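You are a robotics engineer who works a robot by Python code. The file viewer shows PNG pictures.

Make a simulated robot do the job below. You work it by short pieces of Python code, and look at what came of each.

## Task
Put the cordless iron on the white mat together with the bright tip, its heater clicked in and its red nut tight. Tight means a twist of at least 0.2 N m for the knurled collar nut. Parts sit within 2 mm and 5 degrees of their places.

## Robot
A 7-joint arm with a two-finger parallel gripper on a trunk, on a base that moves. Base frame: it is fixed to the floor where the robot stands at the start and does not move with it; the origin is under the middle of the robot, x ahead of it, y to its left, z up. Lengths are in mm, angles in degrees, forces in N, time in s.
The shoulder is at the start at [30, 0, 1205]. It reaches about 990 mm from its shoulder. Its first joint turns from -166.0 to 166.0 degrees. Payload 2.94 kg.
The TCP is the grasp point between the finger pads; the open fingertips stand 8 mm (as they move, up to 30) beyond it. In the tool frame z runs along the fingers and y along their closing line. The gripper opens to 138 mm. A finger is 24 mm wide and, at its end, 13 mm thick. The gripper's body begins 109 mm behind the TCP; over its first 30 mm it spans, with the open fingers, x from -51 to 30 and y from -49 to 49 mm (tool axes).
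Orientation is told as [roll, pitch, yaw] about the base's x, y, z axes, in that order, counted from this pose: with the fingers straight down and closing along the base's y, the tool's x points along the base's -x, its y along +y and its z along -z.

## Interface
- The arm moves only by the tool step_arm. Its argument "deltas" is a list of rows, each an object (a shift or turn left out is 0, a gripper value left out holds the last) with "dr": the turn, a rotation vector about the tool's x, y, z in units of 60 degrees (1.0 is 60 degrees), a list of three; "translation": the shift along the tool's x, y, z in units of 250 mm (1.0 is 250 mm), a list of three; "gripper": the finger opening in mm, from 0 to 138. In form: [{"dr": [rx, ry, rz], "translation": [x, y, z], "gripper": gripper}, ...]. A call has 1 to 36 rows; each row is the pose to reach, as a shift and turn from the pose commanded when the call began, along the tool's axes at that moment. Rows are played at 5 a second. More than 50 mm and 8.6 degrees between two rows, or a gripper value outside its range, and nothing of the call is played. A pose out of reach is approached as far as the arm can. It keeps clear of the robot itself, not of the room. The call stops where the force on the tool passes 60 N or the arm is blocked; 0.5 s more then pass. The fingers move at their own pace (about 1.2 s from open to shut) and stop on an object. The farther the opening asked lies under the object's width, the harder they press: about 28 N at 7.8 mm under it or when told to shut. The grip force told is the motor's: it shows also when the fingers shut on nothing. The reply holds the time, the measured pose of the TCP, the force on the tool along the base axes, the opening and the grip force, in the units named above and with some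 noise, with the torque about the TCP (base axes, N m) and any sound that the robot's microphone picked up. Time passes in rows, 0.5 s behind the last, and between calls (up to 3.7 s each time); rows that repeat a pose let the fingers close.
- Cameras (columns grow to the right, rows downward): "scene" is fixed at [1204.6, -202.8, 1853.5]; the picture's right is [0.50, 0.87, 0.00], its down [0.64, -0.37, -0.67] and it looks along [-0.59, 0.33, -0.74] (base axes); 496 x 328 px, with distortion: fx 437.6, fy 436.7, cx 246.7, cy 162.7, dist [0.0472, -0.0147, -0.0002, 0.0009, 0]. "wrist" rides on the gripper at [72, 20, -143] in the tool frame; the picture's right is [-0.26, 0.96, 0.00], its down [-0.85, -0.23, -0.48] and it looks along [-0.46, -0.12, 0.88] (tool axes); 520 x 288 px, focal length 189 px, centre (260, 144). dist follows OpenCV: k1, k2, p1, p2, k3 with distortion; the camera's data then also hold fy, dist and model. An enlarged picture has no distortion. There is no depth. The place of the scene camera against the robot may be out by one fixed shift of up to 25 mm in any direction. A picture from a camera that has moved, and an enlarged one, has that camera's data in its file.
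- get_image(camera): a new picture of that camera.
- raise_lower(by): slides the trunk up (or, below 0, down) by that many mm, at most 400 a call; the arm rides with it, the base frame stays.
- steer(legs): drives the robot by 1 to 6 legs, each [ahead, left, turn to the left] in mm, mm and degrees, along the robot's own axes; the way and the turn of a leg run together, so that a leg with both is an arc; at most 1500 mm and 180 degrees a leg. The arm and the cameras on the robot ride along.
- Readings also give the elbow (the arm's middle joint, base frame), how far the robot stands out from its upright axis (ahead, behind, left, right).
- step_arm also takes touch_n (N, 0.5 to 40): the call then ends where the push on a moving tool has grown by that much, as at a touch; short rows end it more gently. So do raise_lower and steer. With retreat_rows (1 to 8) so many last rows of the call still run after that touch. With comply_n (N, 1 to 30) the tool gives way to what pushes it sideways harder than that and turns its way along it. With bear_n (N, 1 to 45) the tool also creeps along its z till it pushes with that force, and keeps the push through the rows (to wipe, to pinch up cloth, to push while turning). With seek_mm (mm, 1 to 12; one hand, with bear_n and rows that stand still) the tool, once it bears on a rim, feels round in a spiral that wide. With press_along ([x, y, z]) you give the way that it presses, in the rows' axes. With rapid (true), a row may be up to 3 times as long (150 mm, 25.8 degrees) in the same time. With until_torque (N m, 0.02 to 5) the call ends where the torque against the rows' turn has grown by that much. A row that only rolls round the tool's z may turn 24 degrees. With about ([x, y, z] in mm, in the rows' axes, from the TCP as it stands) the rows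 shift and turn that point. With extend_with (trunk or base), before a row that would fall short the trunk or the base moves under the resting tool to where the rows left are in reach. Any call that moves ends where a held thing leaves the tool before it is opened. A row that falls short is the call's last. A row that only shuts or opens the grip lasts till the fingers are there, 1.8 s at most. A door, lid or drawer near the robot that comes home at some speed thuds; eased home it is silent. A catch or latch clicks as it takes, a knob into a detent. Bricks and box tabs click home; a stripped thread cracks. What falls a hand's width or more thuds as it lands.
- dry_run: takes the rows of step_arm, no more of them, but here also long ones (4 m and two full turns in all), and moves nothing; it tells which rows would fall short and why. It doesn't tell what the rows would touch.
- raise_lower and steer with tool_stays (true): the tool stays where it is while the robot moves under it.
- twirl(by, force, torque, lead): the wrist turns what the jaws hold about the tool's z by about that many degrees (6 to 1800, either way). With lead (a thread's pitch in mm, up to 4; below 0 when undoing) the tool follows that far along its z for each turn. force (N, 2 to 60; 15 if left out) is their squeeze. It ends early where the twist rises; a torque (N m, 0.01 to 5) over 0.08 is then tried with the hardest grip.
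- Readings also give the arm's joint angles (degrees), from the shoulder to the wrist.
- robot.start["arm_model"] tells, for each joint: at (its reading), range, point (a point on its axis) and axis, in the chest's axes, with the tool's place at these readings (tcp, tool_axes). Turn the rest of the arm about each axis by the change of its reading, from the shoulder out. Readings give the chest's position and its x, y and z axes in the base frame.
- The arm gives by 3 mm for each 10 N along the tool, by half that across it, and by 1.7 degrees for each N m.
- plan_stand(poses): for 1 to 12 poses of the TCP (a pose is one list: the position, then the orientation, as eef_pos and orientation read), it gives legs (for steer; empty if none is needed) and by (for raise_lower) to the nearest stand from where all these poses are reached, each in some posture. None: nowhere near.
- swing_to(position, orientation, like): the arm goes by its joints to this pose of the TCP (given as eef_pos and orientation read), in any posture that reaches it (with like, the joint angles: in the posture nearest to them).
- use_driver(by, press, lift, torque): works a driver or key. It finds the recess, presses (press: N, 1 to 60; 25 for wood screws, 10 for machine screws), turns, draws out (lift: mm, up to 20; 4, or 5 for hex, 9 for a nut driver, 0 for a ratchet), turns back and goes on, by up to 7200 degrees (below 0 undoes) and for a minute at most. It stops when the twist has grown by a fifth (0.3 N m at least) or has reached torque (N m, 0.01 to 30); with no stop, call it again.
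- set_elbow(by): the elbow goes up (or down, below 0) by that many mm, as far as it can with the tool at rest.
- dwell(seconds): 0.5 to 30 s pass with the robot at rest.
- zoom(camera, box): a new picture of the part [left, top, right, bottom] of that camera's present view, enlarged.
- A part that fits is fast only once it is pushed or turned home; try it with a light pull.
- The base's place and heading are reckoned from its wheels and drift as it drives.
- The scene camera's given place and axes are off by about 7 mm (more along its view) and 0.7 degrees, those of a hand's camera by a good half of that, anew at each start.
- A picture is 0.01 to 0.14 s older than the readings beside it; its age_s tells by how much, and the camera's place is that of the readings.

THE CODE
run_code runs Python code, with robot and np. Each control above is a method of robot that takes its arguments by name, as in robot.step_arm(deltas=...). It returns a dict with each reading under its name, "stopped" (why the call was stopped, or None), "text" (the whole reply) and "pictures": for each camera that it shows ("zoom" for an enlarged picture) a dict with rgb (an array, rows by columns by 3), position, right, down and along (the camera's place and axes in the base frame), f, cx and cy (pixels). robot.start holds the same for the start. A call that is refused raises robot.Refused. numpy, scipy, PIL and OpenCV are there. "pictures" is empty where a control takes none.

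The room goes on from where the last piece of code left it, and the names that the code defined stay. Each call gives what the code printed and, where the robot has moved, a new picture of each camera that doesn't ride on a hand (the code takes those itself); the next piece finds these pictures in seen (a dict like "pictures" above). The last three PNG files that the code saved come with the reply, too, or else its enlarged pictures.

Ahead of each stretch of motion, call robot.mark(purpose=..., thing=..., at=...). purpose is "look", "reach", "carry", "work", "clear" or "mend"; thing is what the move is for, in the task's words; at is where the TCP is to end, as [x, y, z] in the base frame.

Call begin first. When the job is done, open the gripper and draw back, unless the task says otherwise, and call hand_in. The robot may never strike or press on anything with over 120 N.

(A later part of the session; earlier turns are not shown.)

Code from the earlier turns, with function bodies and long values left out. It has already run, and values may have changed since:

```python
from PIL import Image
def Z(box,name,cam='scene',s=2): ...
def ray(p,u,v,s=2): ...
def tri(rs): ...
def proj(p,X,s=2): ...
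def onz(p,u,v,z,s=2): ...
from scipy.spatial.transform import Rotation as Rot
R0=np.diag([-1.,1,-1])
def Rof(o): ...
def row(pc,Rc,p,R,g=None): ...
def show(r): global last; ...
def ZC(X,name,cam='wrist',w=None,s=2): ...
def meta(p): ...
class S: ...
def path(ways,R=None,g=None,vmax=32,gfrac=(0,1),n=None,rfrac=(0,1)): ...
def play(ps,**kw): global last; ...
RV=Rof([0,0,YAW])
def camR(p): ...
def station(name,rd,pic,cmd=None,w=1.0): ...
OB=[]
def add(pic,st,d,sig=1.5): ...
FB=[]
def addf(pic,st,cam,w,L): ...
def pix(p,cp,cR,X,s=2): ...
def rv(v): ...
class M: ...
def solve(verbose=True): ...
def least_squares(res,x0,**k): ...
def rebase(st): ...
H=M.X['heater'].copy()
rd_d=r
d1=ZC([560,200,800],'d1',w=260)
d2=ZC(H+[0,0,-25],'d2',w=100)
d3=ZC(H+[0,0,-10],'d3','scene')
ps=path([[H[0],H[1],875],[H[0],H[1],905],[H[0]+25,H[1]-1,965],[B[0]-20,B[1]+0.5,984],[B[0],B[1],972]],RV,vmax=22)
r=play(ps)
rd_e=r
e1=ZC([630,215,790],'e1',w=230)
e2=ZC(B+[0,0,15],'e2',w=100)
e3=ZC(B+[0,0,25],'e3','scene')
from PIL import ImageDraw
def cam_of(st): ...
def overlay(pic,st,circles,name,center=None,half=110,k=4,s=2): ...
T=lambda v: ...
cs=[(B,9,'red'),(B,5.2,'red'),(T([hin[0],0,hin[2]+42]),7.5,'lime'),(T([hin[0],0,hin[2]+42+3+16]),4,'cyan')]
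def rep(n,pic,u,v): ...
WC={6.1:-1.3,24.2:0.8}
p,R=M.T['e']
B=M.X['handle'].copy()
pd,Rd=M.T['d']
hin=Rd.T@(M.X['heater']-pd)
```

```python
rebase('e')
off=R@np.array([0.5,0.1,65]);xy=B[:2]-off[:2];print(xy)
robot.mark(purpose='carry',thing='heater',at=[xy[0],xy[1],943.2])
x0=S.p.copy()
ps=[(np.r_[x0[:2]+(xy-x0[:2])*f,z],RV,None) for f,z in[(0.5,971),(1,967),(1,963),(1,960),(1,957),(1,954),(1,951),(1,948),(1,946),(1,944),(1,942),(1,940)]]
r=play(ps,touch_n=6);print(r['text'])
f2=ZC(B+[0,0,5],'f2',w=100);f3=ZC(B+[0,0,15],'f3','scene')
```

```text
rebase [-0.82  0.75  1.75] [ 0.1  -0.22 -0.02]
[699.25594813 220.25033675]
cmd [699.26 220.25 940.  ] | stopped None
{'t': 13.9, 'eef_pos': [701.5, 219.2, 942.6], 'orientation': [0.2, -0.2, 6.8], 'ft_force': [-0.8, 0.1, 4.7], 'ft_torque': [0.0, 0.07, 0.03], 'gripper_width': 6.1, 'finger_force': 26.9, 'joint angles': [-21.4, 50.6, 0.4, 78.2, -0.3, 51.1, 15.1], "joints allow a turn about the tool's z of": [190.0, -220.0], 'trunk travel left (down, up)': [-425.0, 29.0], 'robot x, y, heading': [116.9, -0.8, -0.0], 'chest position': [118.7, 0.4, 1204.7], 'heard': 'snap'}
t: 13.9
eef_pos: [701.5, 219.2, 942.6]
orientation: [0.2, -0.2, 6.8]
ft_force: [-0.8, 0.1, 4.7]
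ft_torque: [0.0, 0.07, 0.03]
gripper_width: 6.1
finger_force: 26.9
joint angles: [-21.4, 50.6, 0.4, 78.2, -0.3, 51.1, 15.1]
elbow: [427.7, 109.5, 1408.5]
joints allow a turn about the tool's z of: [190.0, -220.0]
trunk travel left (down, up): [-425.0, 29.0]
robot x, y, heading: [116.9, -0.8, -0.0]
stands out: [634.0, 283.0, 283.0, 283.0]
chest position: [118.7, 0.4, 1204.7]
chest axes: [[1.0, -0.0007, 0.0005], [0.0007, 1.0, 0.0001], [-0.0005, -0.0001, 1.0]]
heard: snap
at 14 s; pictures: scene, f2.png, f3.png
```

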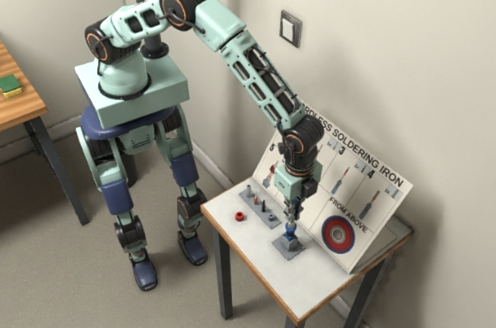

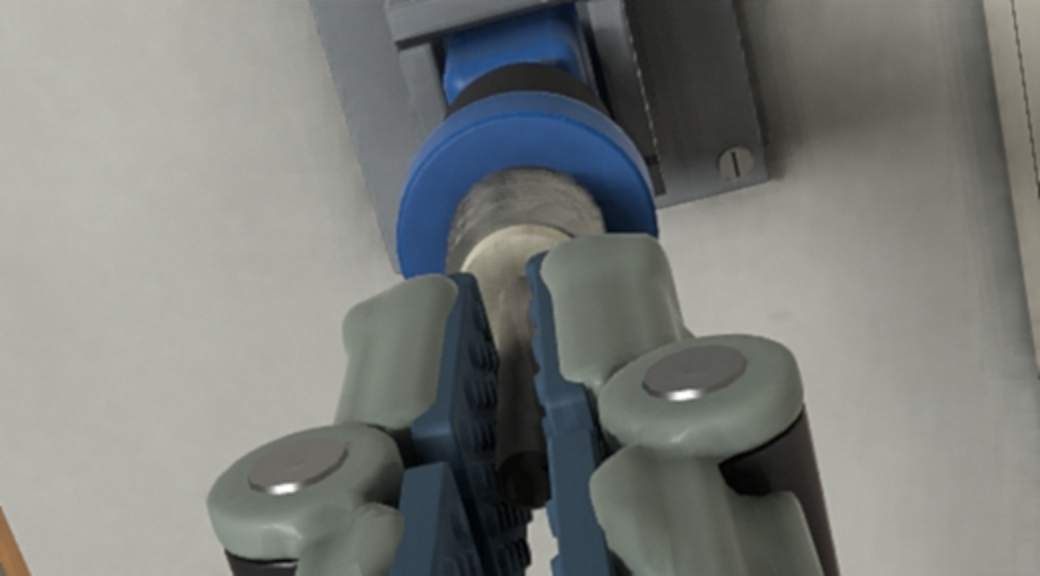

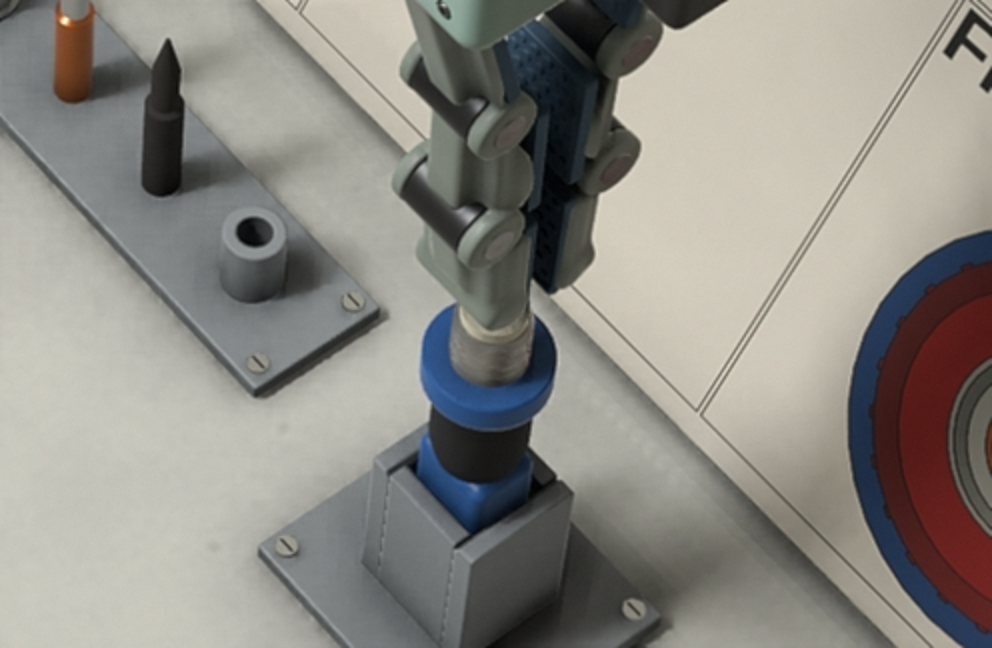

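```python
robot.mark(purpose='work',thing='heater',at=[xy[0],xy[1],942])
at=lambda z:(np.r_[xy,z],RV,None)
r=play([at(938.5),at(937.8),at(937.8),at(937.8)])
r=play([at(940),at(942),at(942.8),at(942.8),at(942.8)]);print(r['text'])
g2=ZC(B+[0,0,5],'g2',w=100);g3=ZC(B+[0,0,15],'g3','scene')
```

```text
cmd [699.26 220.25 937.8 ] | stopped None
{'t': 14.8, 'eef_pos': [701.5, 219.7, 942.5], 'orientation': [0.1, -0.3, 6.8], 'ft_force': [-0.9, -0.2, 10.4], 'mean force': [-1.04, 0.04, 9.5], 'ft_torque': [-0.02, 0.09, -0.01], 'gripper_width': 6.1, 'finger_force': 26.7, 'joint angles': [-21.4, 50.7, 0.4, 78.2, -0.3, 51.0, 15.2], "joints allow a turn about the tool's z of": [190.0, -220.0], 'trunk travel left (down, up)': [-425.0, 29.0], 'robot x, y, heading': [116.9, -0.9, -0.0], 'chest position': [116.8, 0.0, 1204.9]}
cmd [699.26 220.25 942.8 ] | stopped None
{'t': 15.9, 'eef_pos': [701.5, 219.3, 942.6], 'orientation': [0.2, -0.2, 6.8], 'ft_force': [-0.7, -0.1, 2.1], 'mean force': [-0.19, 0.75, 1.86], 'ft_torque': [0.05, 0.03, 0.01], 'gripper_width': 6.1, 'finger_force': 27.0, 'joint angles': [-21.4, 50.5, 0.4, 78.3, -0.3, 51.0, 15.1], "joints allow a turn about the tool's z of": [190.0, -220.0], 'trunk travel left (down, up)': [-425.0, 29.0], 'robot x, y, heading': [116.9, -0.9, -0.0], 'chest position': [117.5, 0.2, 1205.2]}
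t: 15.9
eef_pos: [701.5, 219.3, 942.6]
orientation: [0.2, -0.2, 6.8]
ft_force: [-0.7, -0.1, 2.1]
mean force: [-0.19, 0.75, 1.86]
ft_torque: [0.05, 0.03, 0.01]
gripper_width: 6.1
finger_force: 27.0
joint angles: [-21.4, 50.5, 0.4, 78.3, -0.3, 51.0, 15.1]
elbow: [427.9, 108.0, 1411.2]
joints allow a turn about the tool's z of: [190.0, -220.0]
trunk travel left (down, up): [-425.0, 29.0]
robot x, y, heading: [116.9, -0.9, -0.0]
stands out: [634.0, 283.0, 283.0, 283.0]
chest position: [117.5, 0.2, 1205.2]
chest axes: [[1.0, -0.0008, 0.0003], [0.0008, 1.0, 0.0], [-0.0003, 0.0, 1.0]]
at 16 s; pictures: scene, g2.png, g3.png
```

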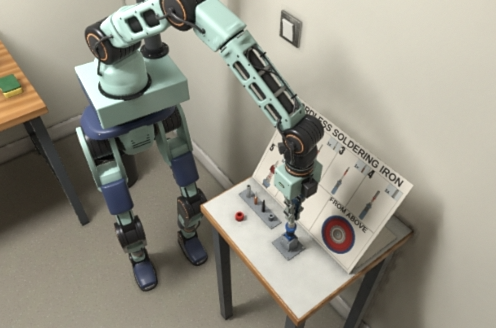

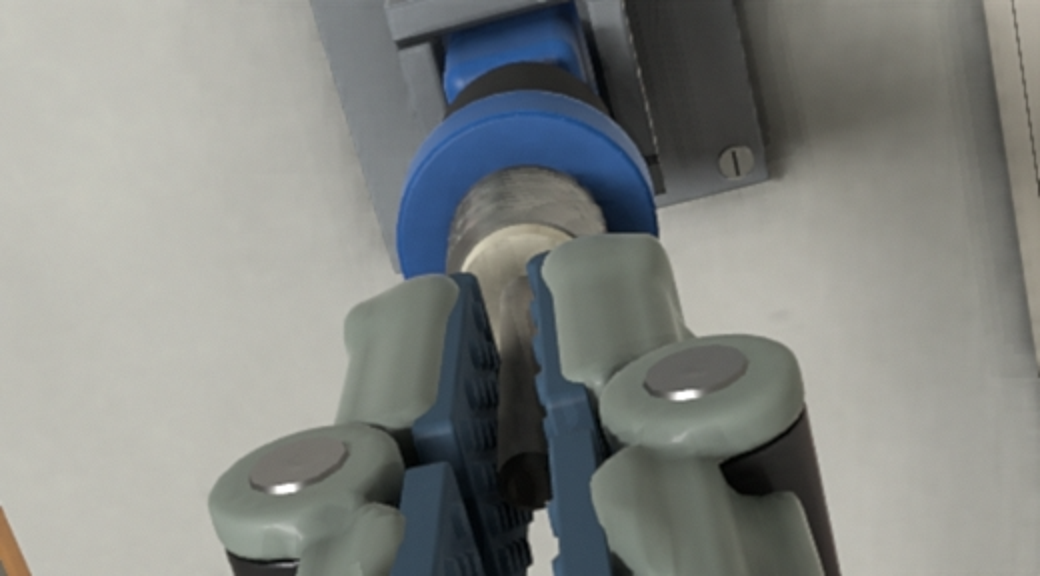

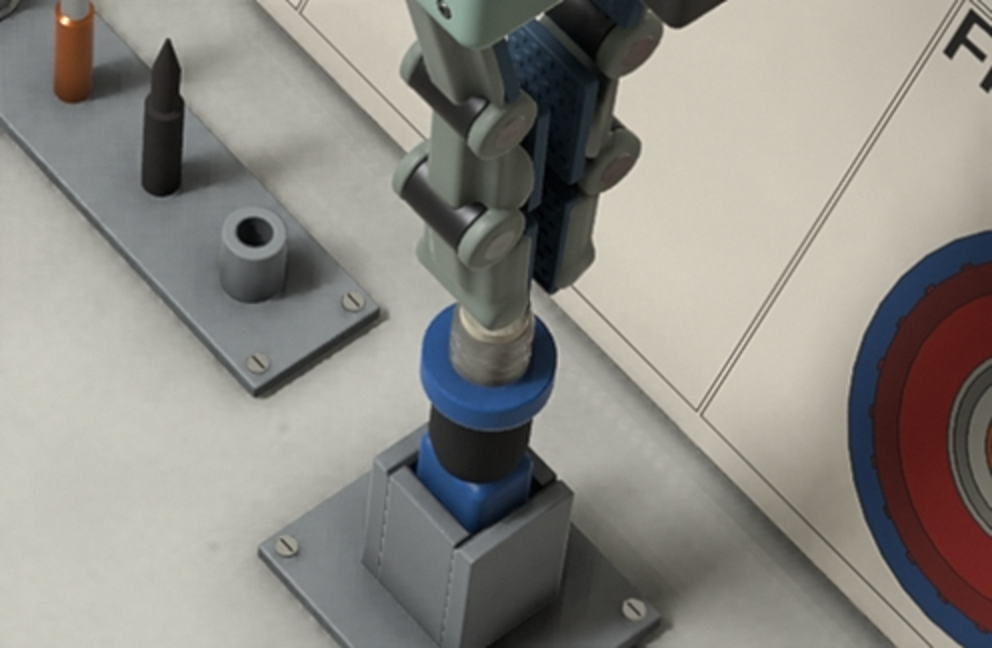

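```python
r=play([at(944.5),at(946.3),at(946.3),at(946.3),at(946.3)])
h2=ZC(B+[0,0,5],'h2',w=100);h3=ZC(B+[0,0,15],'h3','scene')
```

```text
cmd [699.26 220.25 946.3 ] | stopped None
{'t': 17.0, 'eef_pos': [701.0, 220.7, 946.6], 'orientation': [0.1, -0.2, 6.8], 'ft_force': [-0.1, 0.4, 0.4], 'mean force': [-0.09, -0.13, -0.84], 'ft_torque': [-0.01, 0.01, 0.01], 'gripper_width': 6.1, 'finger_force': 26.8, 'joint angles': [-21.4, 50.1, 0.4, 78.4, -0.3, 51.4, 15.2], "joints allow a turn about the tool's z of": [190.0, -220.0], 'trunk travel left (down, up)': [-425.0, 29.0], 'robot x, y, heading': [116.9, -0.9, -0.0], 'chest position': [117.8, 0.3, 1205.2]}
at 17 s; pictures: scene, h2.png, h3.png
```

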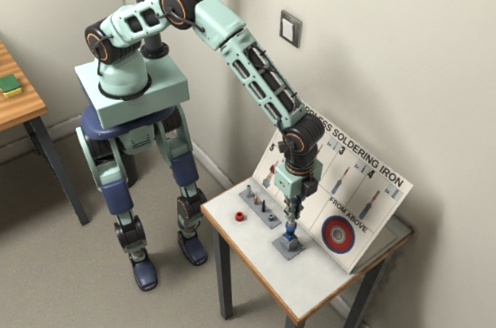

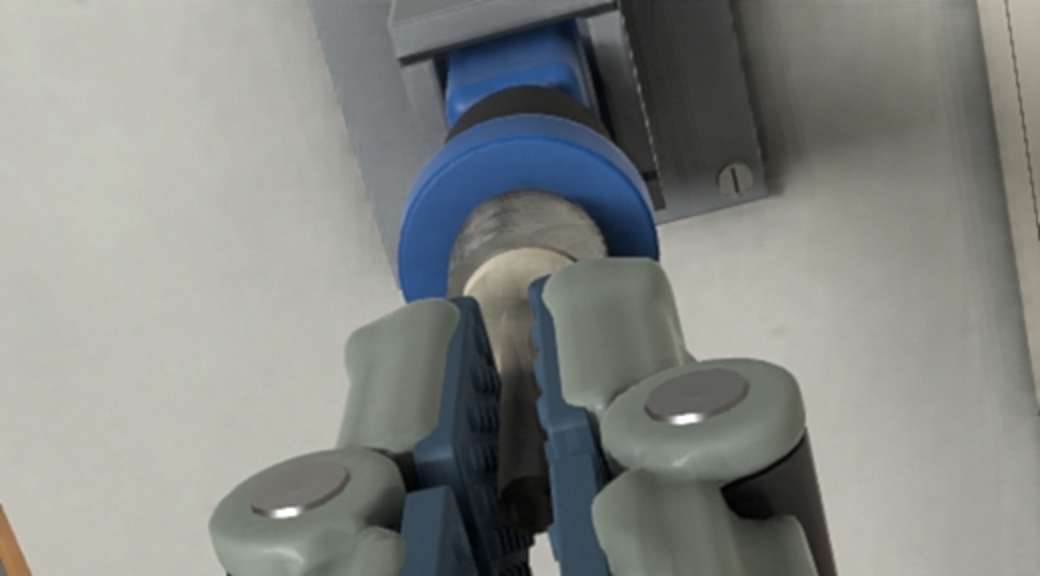

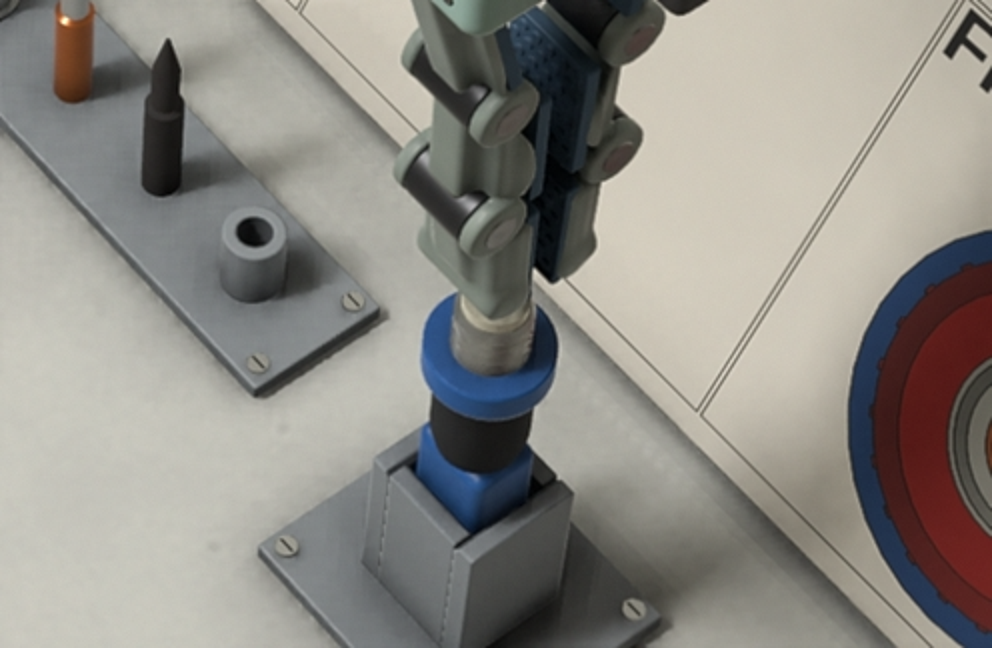

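```python
robot.mark(purpose='clear',thing='heater',at=[xy[0],xy[1],942.3])
r=play([at(944),at(942.3),(np.r_[xy,942.3],RV,24.)])
TP=M.X['tip'].copy()
robot.mark(purpose='reach',thing='bright tip',at=[TP[0],TP[1],829.3])
ps=path([[xy[0]-12,xy[1]-1.4,956],[xy[0]-45,xy[1]-4,962],[570,215.5,925],[TP[0]+4,TP[1],895],[TP[0],TP[1],880]],RV,vmax=28)
print(np.array([p for p,_,_ in ps]).round(1))
r=play(ps);rd_i=r
i1=ZC([510,200,800],'i1',w=200);i2=ZC(TP+[0,0,-20],'i2',w=110);i3=ZC(TP+[10,0,-10],'i3','scene');i4=ZC(B+[0,0,15],'i4','scene')
Image.open('i1.png').save('a.png');Image.open('i2.png').save('b.png');Image.open('i3.png').save('c.png')
```

```text
cmd [699.26 220.25 942.3 ] | stopped None
{'t': 18.1, 'eef_pos': [698.4, 219.0, 942.2], 'orientation': [0.1, -0.2, 6.8], 'ft_force': [0.0, 0.1, 0.8], 'ft_torque': [-0.01, -0.02, -0.04], 'gripper_width': 23.8, 'finger_force': 0.1, 'joint angles': [-21.5, 50.4, 0.4, 78.7, -0.3, 50.8, 15.2], "joints allow a turn about the tool's z of": [190.0, -220.0], 'trunk travel left (down, up)': [-425.0, 29.0], 'robot x, y, heading': [116.9, -0.9, -0.0], 'chest position': [117.7, 0.3, 1205.2]}
[[697.  219.9 946.1]
 [689.5 219.1 954.7]
 [674.6 217.6 959.7]
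 [652.9 216.2 962. ]
 [630.  215.9 957.7]
 [606.1 215.8 947. ]
 [583.3 215.6 933.4]
 [562.8 215.4 920.5]
 [544.6 215.2 907.4]
 [534.8 215.1 894.8]
 [531.6 215.1 884.2]
 [530.9 215.1 880. ]]
cmd [530.95 215.06 880.  ] | stopped None
{'t': 20.9, 'eef_pos': [533.7, 214.3, 877.5], 'orientation': [0.1, -0.2, 6.8], 'ft_force': [1.0, -0.1, -0.4], 'ft_torque': [-0.04, 0.02, 0.0], 'gripper_width': 23.8, 'finger_force': 0.1, 'joint angles': [-28.8, 41.1, 0.2, 114.2, -0.3, 24.6, 22.5], "joints allow a turn about the tool's z of": [200.0, -250.0], 'trunk travel left (down, up)': [-425.0, 29.0], 'robot x, y, heading': [116.9, -0.9, -0.0], 'chest position': [117.8, 0.2, 1205.2]}
at 21 s; pictures: scene, a.png, b.png, c.png
```

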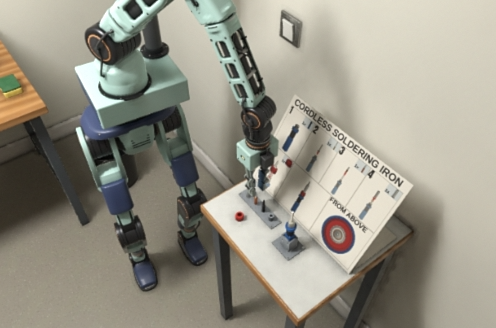

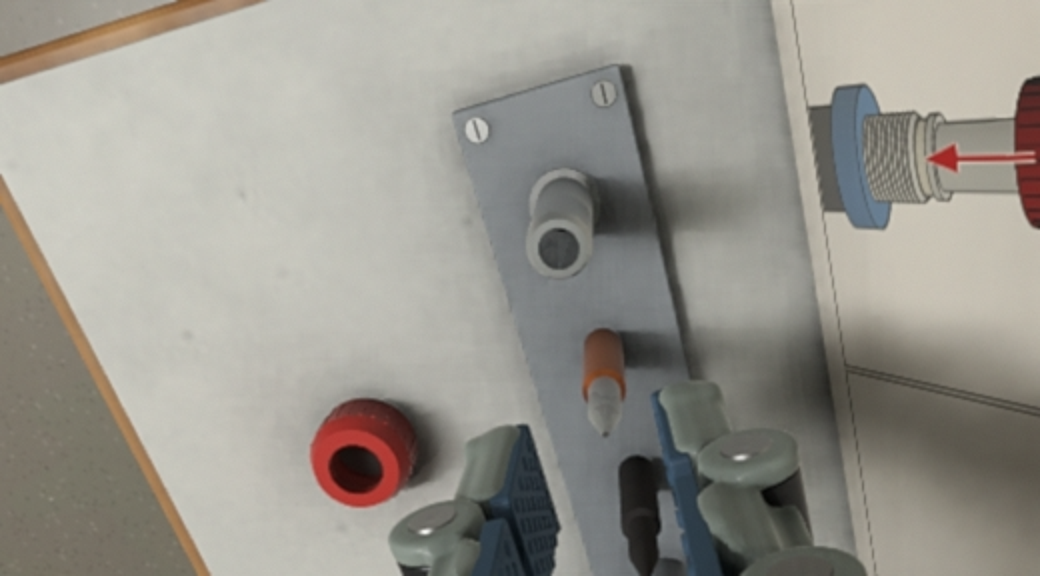

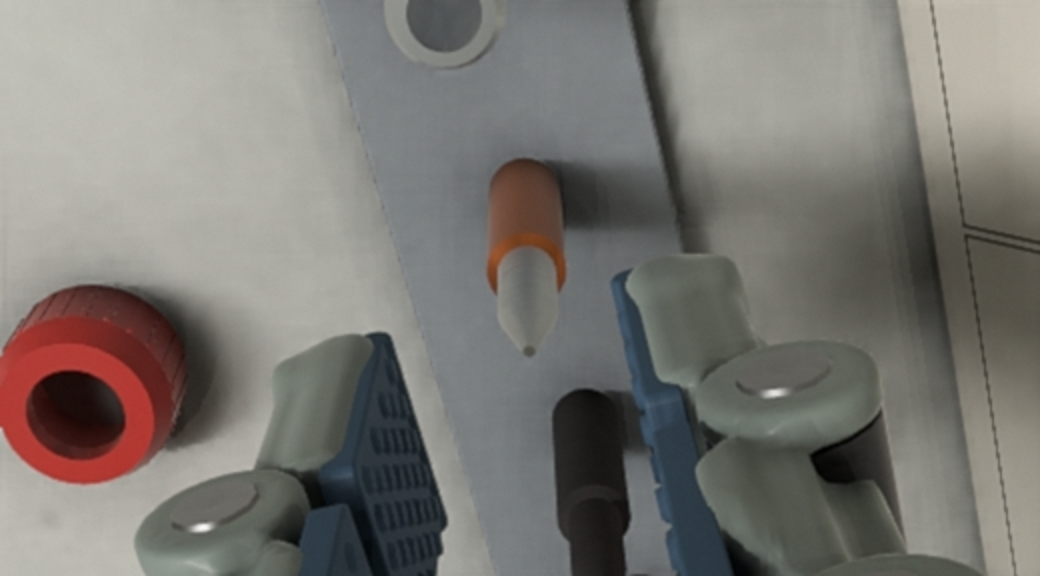

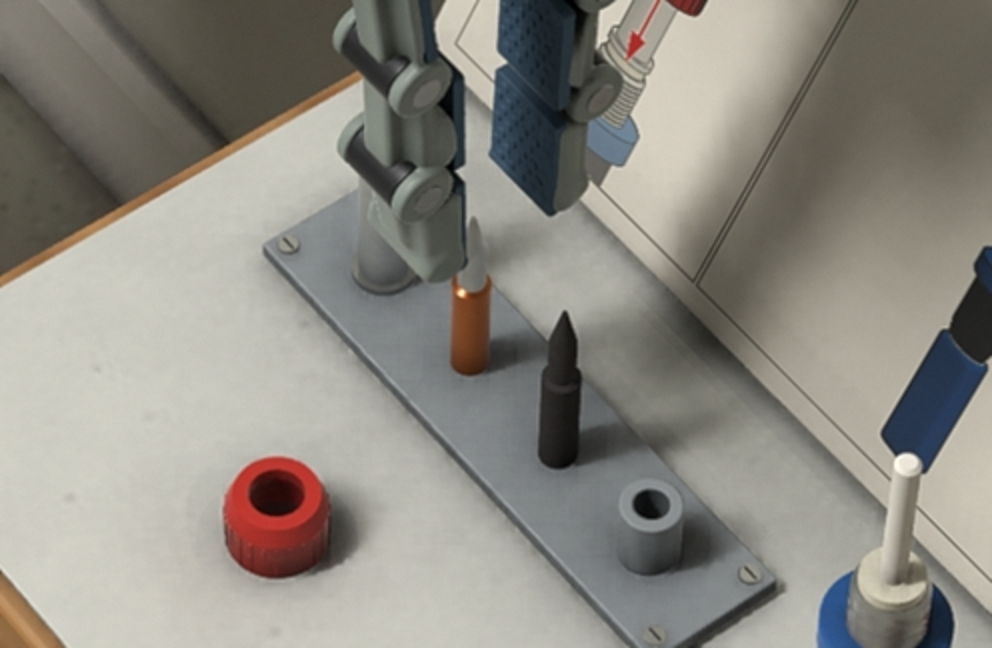

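View /workdir/runs/start0/i4.png

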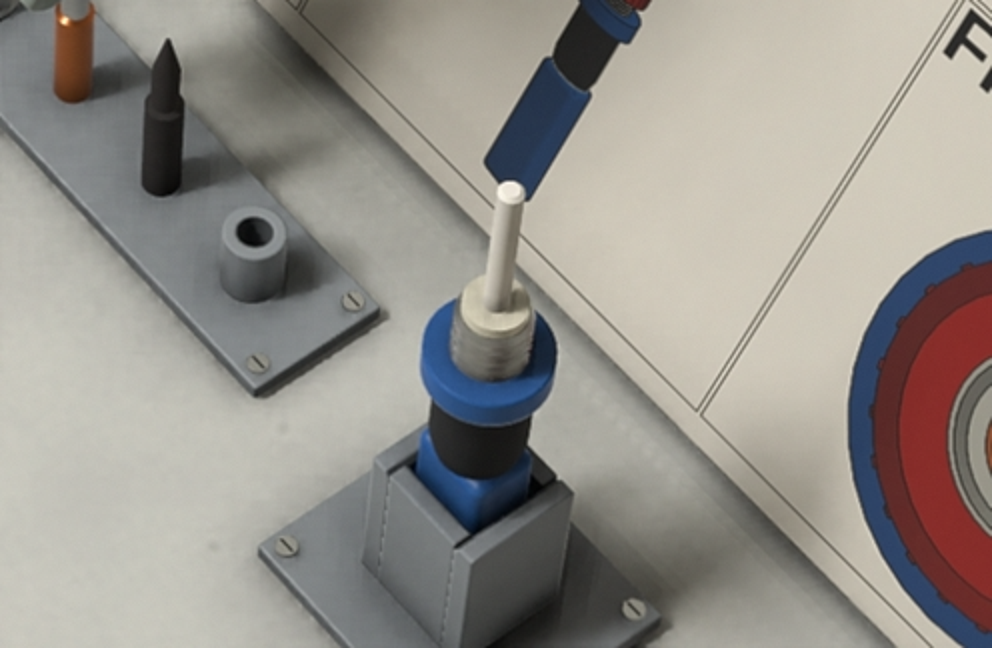

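```python
station('i',rd_i,i1)
add(i1,'i',dict(sleeve=(559,247),tip=(605,434),nut=(356,469),r1=(477,130),r2=(603,93)))
add(i2,'i',dict(tip=(529,351),nut=(76,412)))
add(i3,None,dict(nut=(276,493),r1=(288,244),r3=(750,573),r4=(654,634),tip=(474,218),black=(565,311)))
addf(i2,'i','w',24.9,[('tipc',1,-1,387,334),('tipc',-1,-1,446,523),('tipc',1,1,612,281),('hd',1,-1,214,507),('hd',1,1,783,374)])
addf(i3,'i','s',24.9,[('hp',-1,-1,425,92),('hd',-1,-1,429,199),('hd',-1,1,601,98),('tipc',1,1,491,155),('tipc',-1,1,551,214)])
solve()
p,R=M.T['i'];TP=M.X['tip'].copy();print('tip in tool',R.T@(TP-p))
cs=[(np.r_[TP[:2],783.5],4.75,'red'),(np.r_[TP[:2],815.5],4.75,'lime'),(TP,0.6,'cyan')]
print(overlay(i2,'i',cs,'a.png',center=TP-[0,0,28],half=115),overlay(i3,None,cs,'b.png',center=TP-[0,0,28],half=100))
```

```text
i [  74.     19.   -143.33] [ 0.12 -0.23  0.18]
cost 65.04514996890993 449 121
scene [ -5.34  -1.83 -11.36  -0.42   0.22   0.03]
mount [  76.95   18.08 -148.72] [ 0.08  0.1  -0.54] sd [0.33 0.24 0.59 0.1  0.08 0.06]
given [  72.86   19.29 -142.83] [ 0.13 -0.19  0.12]
s [ 350.39  336.35 1128.57] [-0.51  0.25 -0.03  0.12  0.01  0.  ]
a [ 469.23  335.96 1128.37] [0.23 0.06 0.07 0.18 0.09 0.13]
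b [558.69 232.19 983.7 ] [ 0.19 -0.11 -0.5  -0.02 -0.09  0.13]
c [602.72 223.85 887.85] [ 0.32  0.15  0.95  0.02 -0.07 -0.02]
d [602.76 223.02 850.25] [ 0.16  0.62 -0.75 -0.06  0.03 -0.08]
e [697.53 220.94 973.61] [-1.07 -0.66 -0.19 -0.01 -0.03 -0.02]
i [533.73 214.18 878.03] [ 0.03 -0.12  0.53 -0.09 -0.02  0.01]
black [566.66 219.28 841.51] [0.39 0.37 0.68]
handle [698.97 220.44 894.03] [0.42 0.4  0.63]
heater [602.18 223.31 846.23] [0.38 0.36 0.66]
hfl [602.1  223.53 804.21] [0.43 0.41 0.79]
nut [550.07 148.11 795.91] [0.43 0.43 0.72]
r1 [476.01 192.91 783.85] [0.47 0.45 0.72]
r2 [472.23 222.58 783.85] [0.47 0.45 0.72]
r3 [621.01 240.96 783.85] [0.44 0.42 0.72]
r4 [624.67 211.09 783.85] [0.43 0.42 0.72]
s1 [671.64 189.84 783.62] [0.49 0.48 0.76]
s2 [665.09 243.36 783.64] [0.49 0.46 0.76]
s3 [726.52 250.99 783.65] [0.53 0.5  0.76]
s4 [733.15 197.23 783.64] [0.59 0.56 0.76]
sleeve [494.87 210.37 831.14] [0.41 0.39 0.73]
tip [530.79 214.98 841.19] [0.38 0.36 0.67]
{'tipc': array([11.69,  0.25, 29.54]), 'topc': array([11.64,  1.81, -2.4 ]), 'hd': array([12.9 , 13.84, -6.08]), 'hp': array([ 12.87,  14.89, -46.35])} {30: 0, 4.8: np.float64(-2.4613133077526714), 24.9: np.float64(-0.4984025947420362), 25.0: np.float64(-0.811443408766275), 138: np.float64(-21.31960591268389)}
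  res heater d [3.6 0.4]
  res tipc(1, -1, 30) bw [ 3.8 -0.9]
  res topc(1, 1, 30) bw [ 3.1 -2.2]
  res hd(-1, -1, 30) bs [ 1.5 -3.4]
  res tipc(-1, 1, 30) bs [-4.8  1.5]
  res topc(-1, 1, 30) bs [-5.   3.8]
  res topc(1, 1, 138) sw [-4.6  3.9]
  res tipc(1, 1, 25.0) cs [-2.2 -4.4]
  res tipc(-1, 1, 25.0) cs [-3.5 -0.3]
  res tipc(1, 1, 24.9) iw [ 4.7 -2.8]
  res hd(1, -1, 24.9) iw [-4.1 -0. ]
  res hd(1, 1, 24.9) iw [ 6.4 -3.5]
tip in tool [ 2.96260563  1.14645688 36.82927356]
(206, 75, 8) (185, 93, 8)
at 21 s; pictures: a.png, b.png
```

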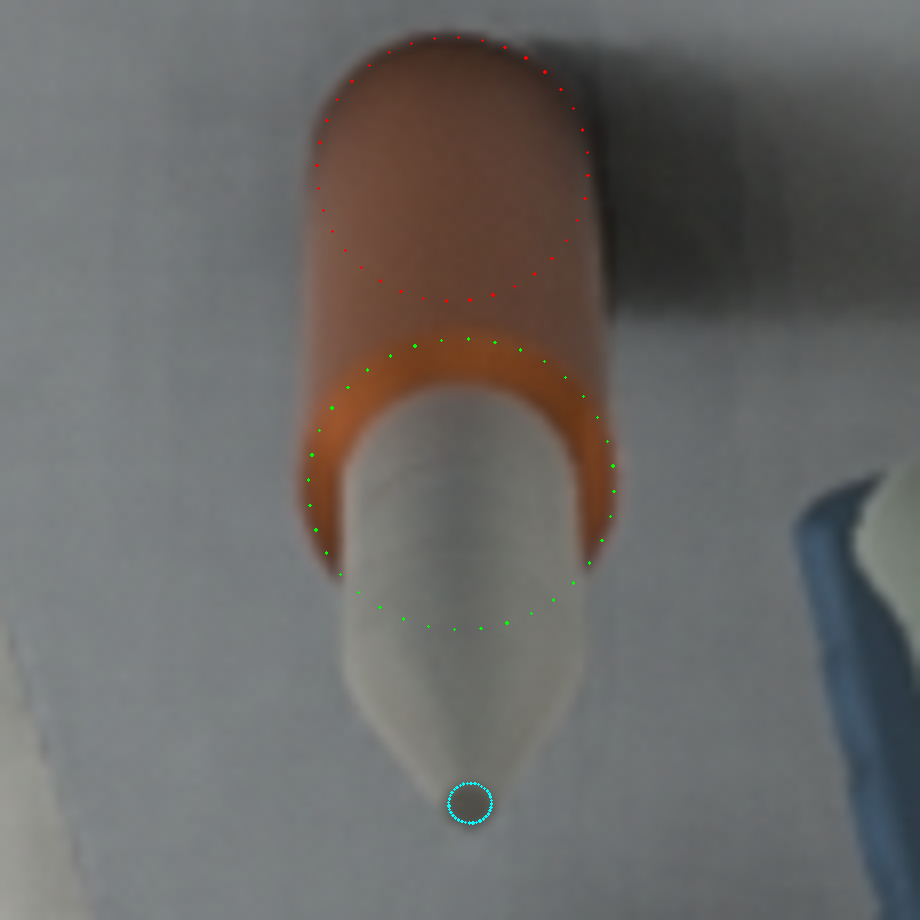

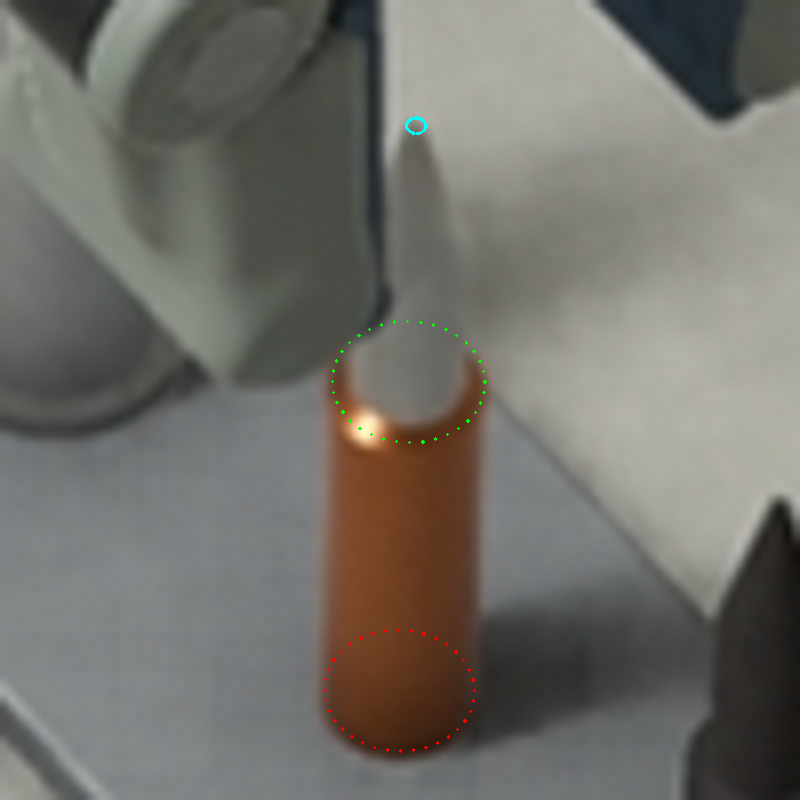

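```python
rebase('i')
tgt=np.array([TP[0]-0.55,TP[1]+0.3,829.7])
robot.mark(purpose='reach',thing='bright tip',at=tgt.tolist())
ps=path([[tgt[0],tgt[1],858],tgt],RV,19,vmax=14);ps+=[(tgt,RV,0.)]
r=play(ps);rd_j=r
j1=ZC([500,200,800],'j1',w=230);j2=ZC(TP+[0,0,-30],'j2',w=100);j3=ZC(TP+[10,0,-20],'j3','scene')
```

```text
rebase [ 2.78 -0.89 -1.97] [ 0.03 -0.21  0.01]
cmd [530.24 215.28 829.7 ] | stopped None
{'t': 22.9, 'eef_pos': [530.4, 213.4, 830.9], 'orientation': [0.0, -0.1, 6.8], 'ft_force': [-0.6, -0.4, 0.0], 'ft_torque': [-0.04, 0.02, -0.01], 'gripper_width': 10.1, 'finger_force': 27.1, 'joint angles': [-29.3, 47.7, 0.1, 113.1, -0.2, 19.2, 22.8], "joints allow a turn about the tool's z of": [200.0, -250.0], 'trunk travel left (down, up)': [-425.0, 29.0], 'robot x, y, heading': [116.9, -0.9, -0.0], 'chest position': [117.7, 0.2, 1205.2]}
at 23 s; pictures: scene, j1.png, j2.png, j3.png
```

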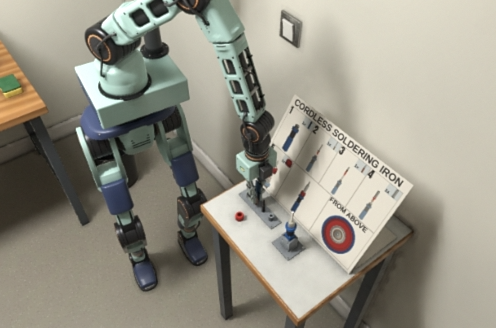

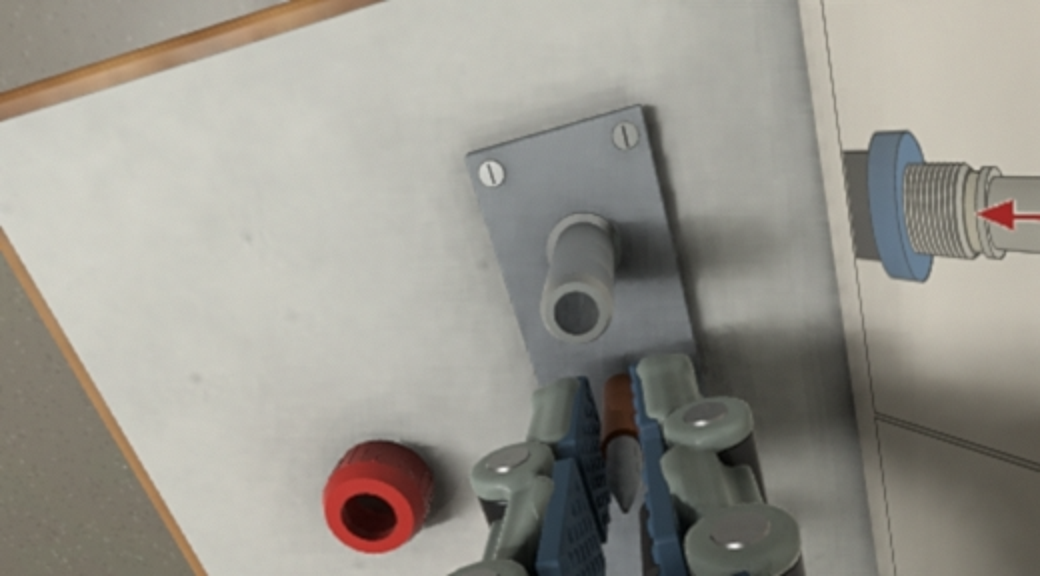

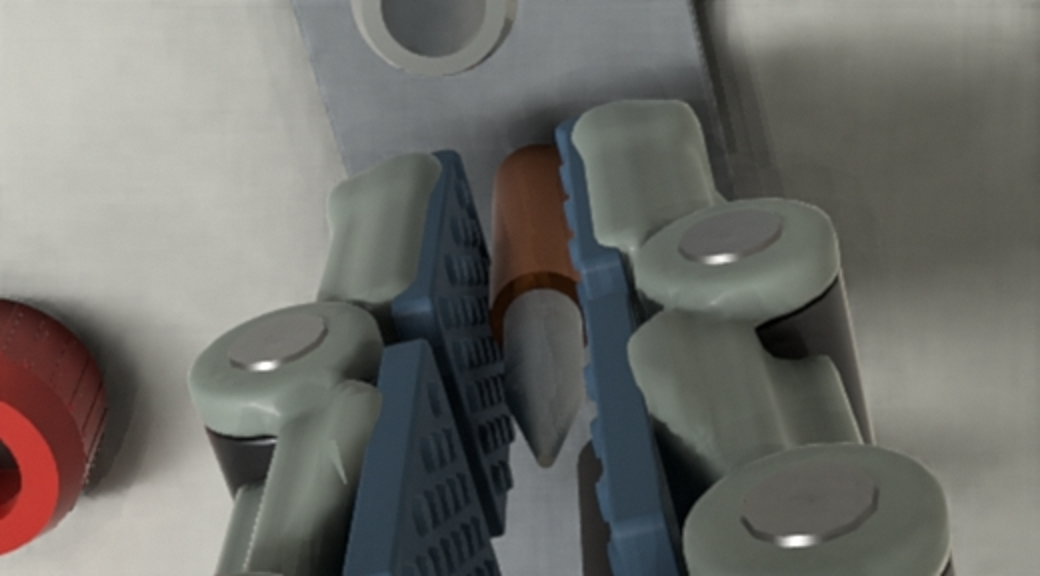

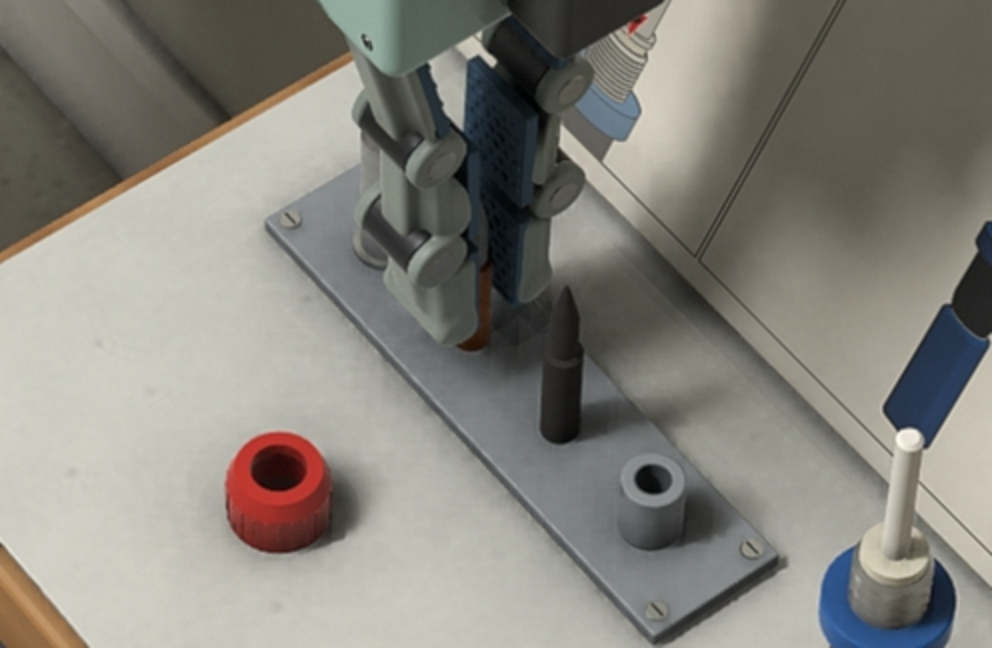

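```python
B=M.X['handle'].copy()
robot.mark(purpose='carry',thing='bright tip',at=[B[0],B[1],958])
x0=S.p.copy();hv=np.array([B[0]+3.2,B[1]-0.9,992])
ps=path([[x0[0]+0.2,x0[1],855],[x0[0]+0.5,x0[1],885],[x0[0]+35,x0[1]+1,950],[625,218,998],[hv[0]-20,hv[1],1004],hv],RV,vmax=26)
print(np.array([p for p,_,_ in ps]).round(1))
r=play(ps);rd_k=r
k1=ZC([630,215,790],'k1',w=230);k2=ZC(B+[0,0,45],'k2',w=100);k3=ZC(B+[0,0,45],'k3','scene')
```

```text
[[ 530.3  215.3  832.6]
 [ 530.3  215.3  840.7]
 [ 530.4  215.3  853.3]
 [ 530.6  215.3  870. ]
 [ 531.   215.3  889.2]
 [ 537.6  215.5  910. ]
 [ 550.8  215.9  931.4]
 [ 566.2  216.3  951.2]
 [ 583.4  216.8  970.9]
 [ 603.4  217.4  988.2]
 [ 624.1  218.   997.8]
 [ 645.4  218.7 1001.3]
 [ 665.8  219.3 1003.4]
 [ 681.9  219.5 1004. ]
 [ 693.   219.5  999.6]
 [ 699.8  219.5  994. ]
 [ 702.2  219.5  992. ]]
cmd [702.17 219.54 992.  ] | stopped None
{'t': 26.8, 'eef_pos': [701.2, 218.3, 995.6], 'orientation': [0.0, -0.1, 6.8], 'ft_force': [-1.1, 0.1, -0.6], 'ft_torque': [-0.02, 0.01, 0.03], 'gripper_width': 10.1, 'finger_force': 28.2, 'joint angles': [-21.6, 46.2, 0.1, 77.0, 0.0, 56.8, 15.0], "joints allow a turn about the tool's z of": [190.0, -220.0], 'trunk travel left (down, up)': [-425.0, 29.0], 'robot x, y, heading': [116.9, -0.9, -0.0], 'chest position': [117.7, 0.2, 1205.2]}
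at 27 s; pictures: scene, k1.png, k2.png, k3.png
```

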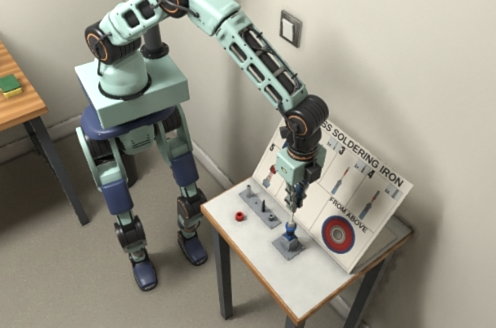

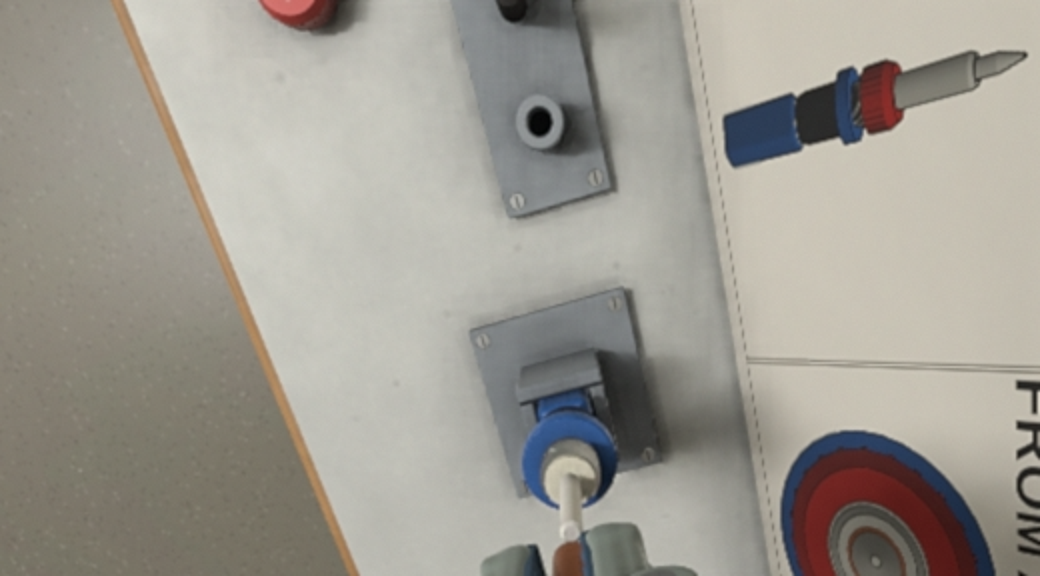

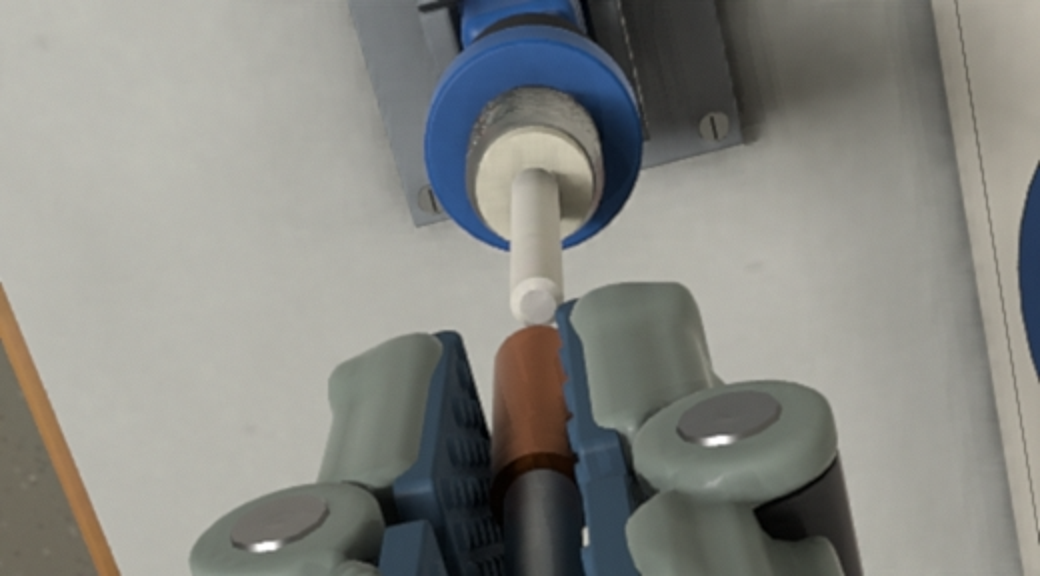

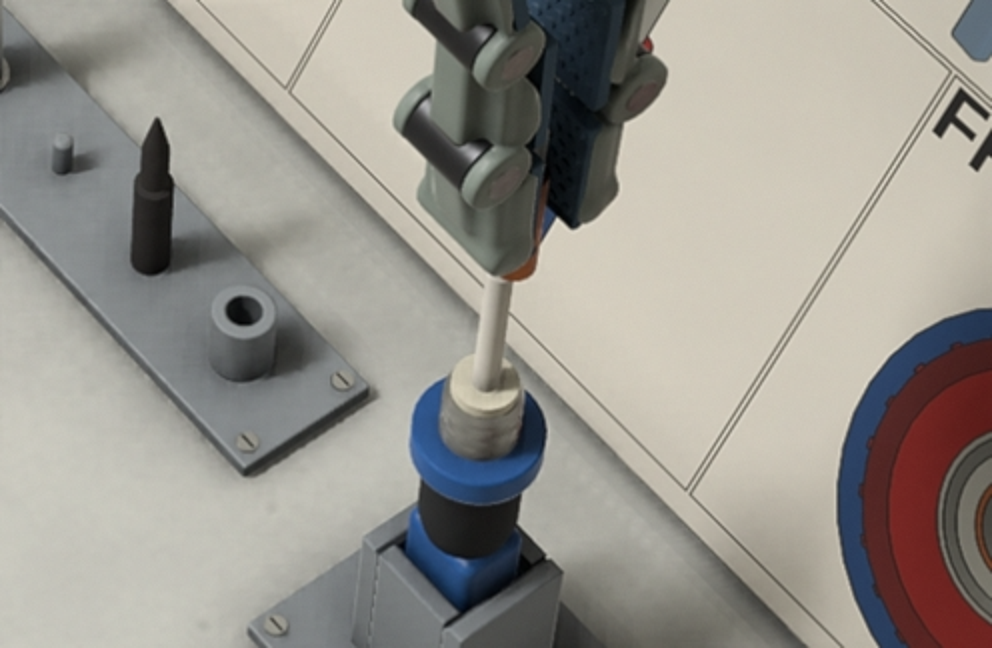

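```python
station('j',rd_j,j1);station('k',rd_k,k1)
add(j1,'j',dict(sleeve=(576,311),nut=(369,516),r1=(492,173),r2=(625,136)))
add(j2,'j',dict(tip=(545,463)),2.5)
addf(j2,'j','w',9.5,[('tipc',1,-1,457,153),('tipc',1,1,556,133),('hd',1,-1,277,341),('hd',1,1,730,236),('hp',1,1,810,503)])
addf(j3,'j','s',9.5,[('hp',-1,-1,443,160),('hd',-1,-1,443,264),('hp',-1,1,570,86),('hd',-1,1,562,191),('tipc',-1,1,514,304)])
add(k1,'k',dict(r3=(597,177),r4=(517,201),s1=(483,341),s2=(615,303),s3=(648,455)))
add(k2,'k',dict(s3=(714,126),s4=(429,199),rod=(537,305),fl2=(535,184)))
add(i4,None,dict(rod=(511,190),fl2=(497,303),r3=(353,301),r4=(258,362),s1=(286,545),s3=(634,609)))
add(i3,None,dict(rod=(908,462)))
add(k3,None,dict(r3=(342,380),r4=(247,441),s1=(276,625)))
addf(k3,'k','s',9.5,[('hp',-1,-1,515,61),('hd',-1,-1,503,181),('hd',-1,1,641,93),('tipc',-1,1,575,227)])
solve(False)
for n in('handle','rod','fl2','tip'):print(n,M.X[n].round(2))
for s in'jk':print(s,M.T[s][0].round(2),Rot.from_matrix(M.T[s][1]@R0.T).as_euler('xyz',degrees=True).round(2))
p,R=M.T['k'];pj,Rj=M.T['j'];TP=M.X['tip'].copy()
tb=Rj.T@(np.r_[TP[:2],783.5]-pj);ts=Rj.T@(np.r_[TP[:2],815.2]-pj);print('tip bottom, shoulder in tool',tb,ts,'rod in tool',R.T@(M.X['rod']-p))
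T=lambda v:p+R@np.array(v,float)
cs=[(M.X['rod'],2.1,'red'),(M.X['rod']-[0,0,1],3,'red'),(T(tb),5,'cyan'),(T(ts),5,'lime')]
print(overlay(k2,'k',cs,'a.png',center=T(tb+[0,0,-8]),half=115),overlay(k3,None,cs,'b.png',center=T(tb),half=80))
```

```text
j [  73.26   21.15 -142.63] [ 0.15 -0.11  0.1 ]
k [  71.77   20.98 -142.83] [ 0.23 -0.15  0.11]
handle [699.09 220.13 894.18]
rod [699.12 219.81 939.47]
fl2 [698.83 220.1  896.44]
tip [531.04 214.64 841.28]
j [529.25 214.29 830.9 ] [-0.06 -0.09  6.86]
k [701.58 219.28 995.07] [ 0.08 -0.03  6.82]
tip bottom, shoulder in tool [-1.74750145  0.18155623 47.39793992] [-1.79673683  0.14885307 15.69799503] rod in tool [ 2.40986375  0.7410845  55.59373927]
(213, 141, 8) (217, 90, 8)
at 27 s; pictures: a.png, b.png
```

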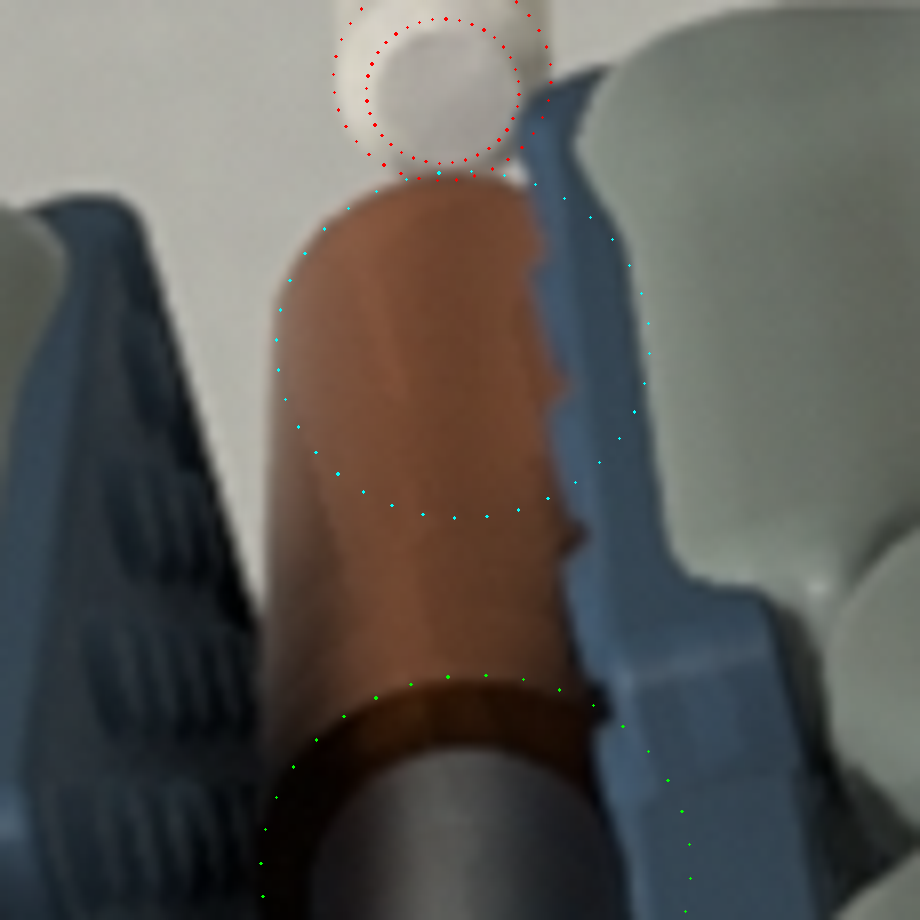

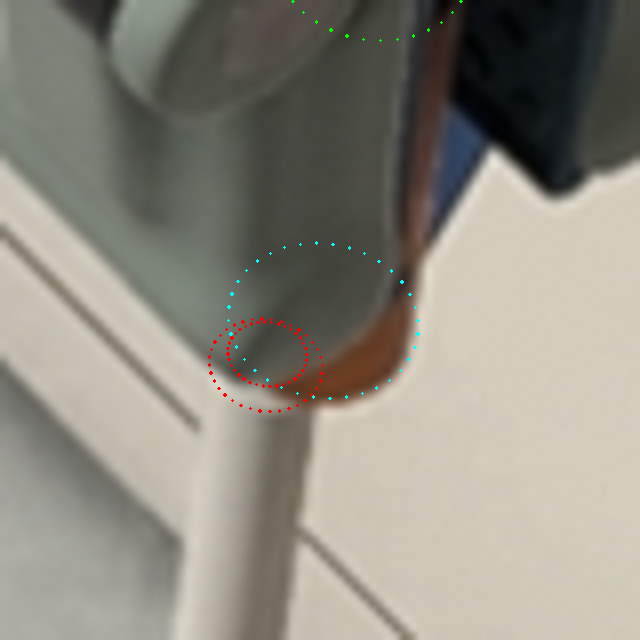

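```python
rebase('k')
RD=M.X['rod'].copy()
tgt=RD+[0,0,2.0]-R@tb;print(tgt)
r=play(path([tgt],RV,n=3));rd_l=r
l1=ZC([630,215,790],'l1',w=230);l2=ZC(B+[0,0,40],'l2',w=100);l3=ZC(B+[0,0,45],'l3','scene')
```

```text
rebase [-0.59 -0.26  3.07] [ 0.08 -0.02  0.02]
[697.38920028 219.35319626 988.86862245]
cmd [697.39 219.35 988.87] | stopped None
{'t': 27.7, 'eef_pos': [695.5, 219.0, 989.0], 'orientation': [0.1, -0.1, 6.8], 'ft_force': [-0.1, 1.0, -0.9], 'ft_torque': [-0.01, 0.01, 0.01], 'gripper_width': 10.1, 'finger_force': 27.9, 'joint angles': [-21.8, 45.9, 0.1, 78.6, 0.0, 55.5, 15.1], "joints allow a turn about the tool's z of": [190.0, -220.0], 'trunk travel left (down, up)': [-425.0, 29.0], 'robot x, y, heading': [116.9, -0.9, -0.0], 'chest position': [117.7, 0.2, 1205.2]}
at 28 s; pictures: scene, l1.png, l2.png, l3.png
```

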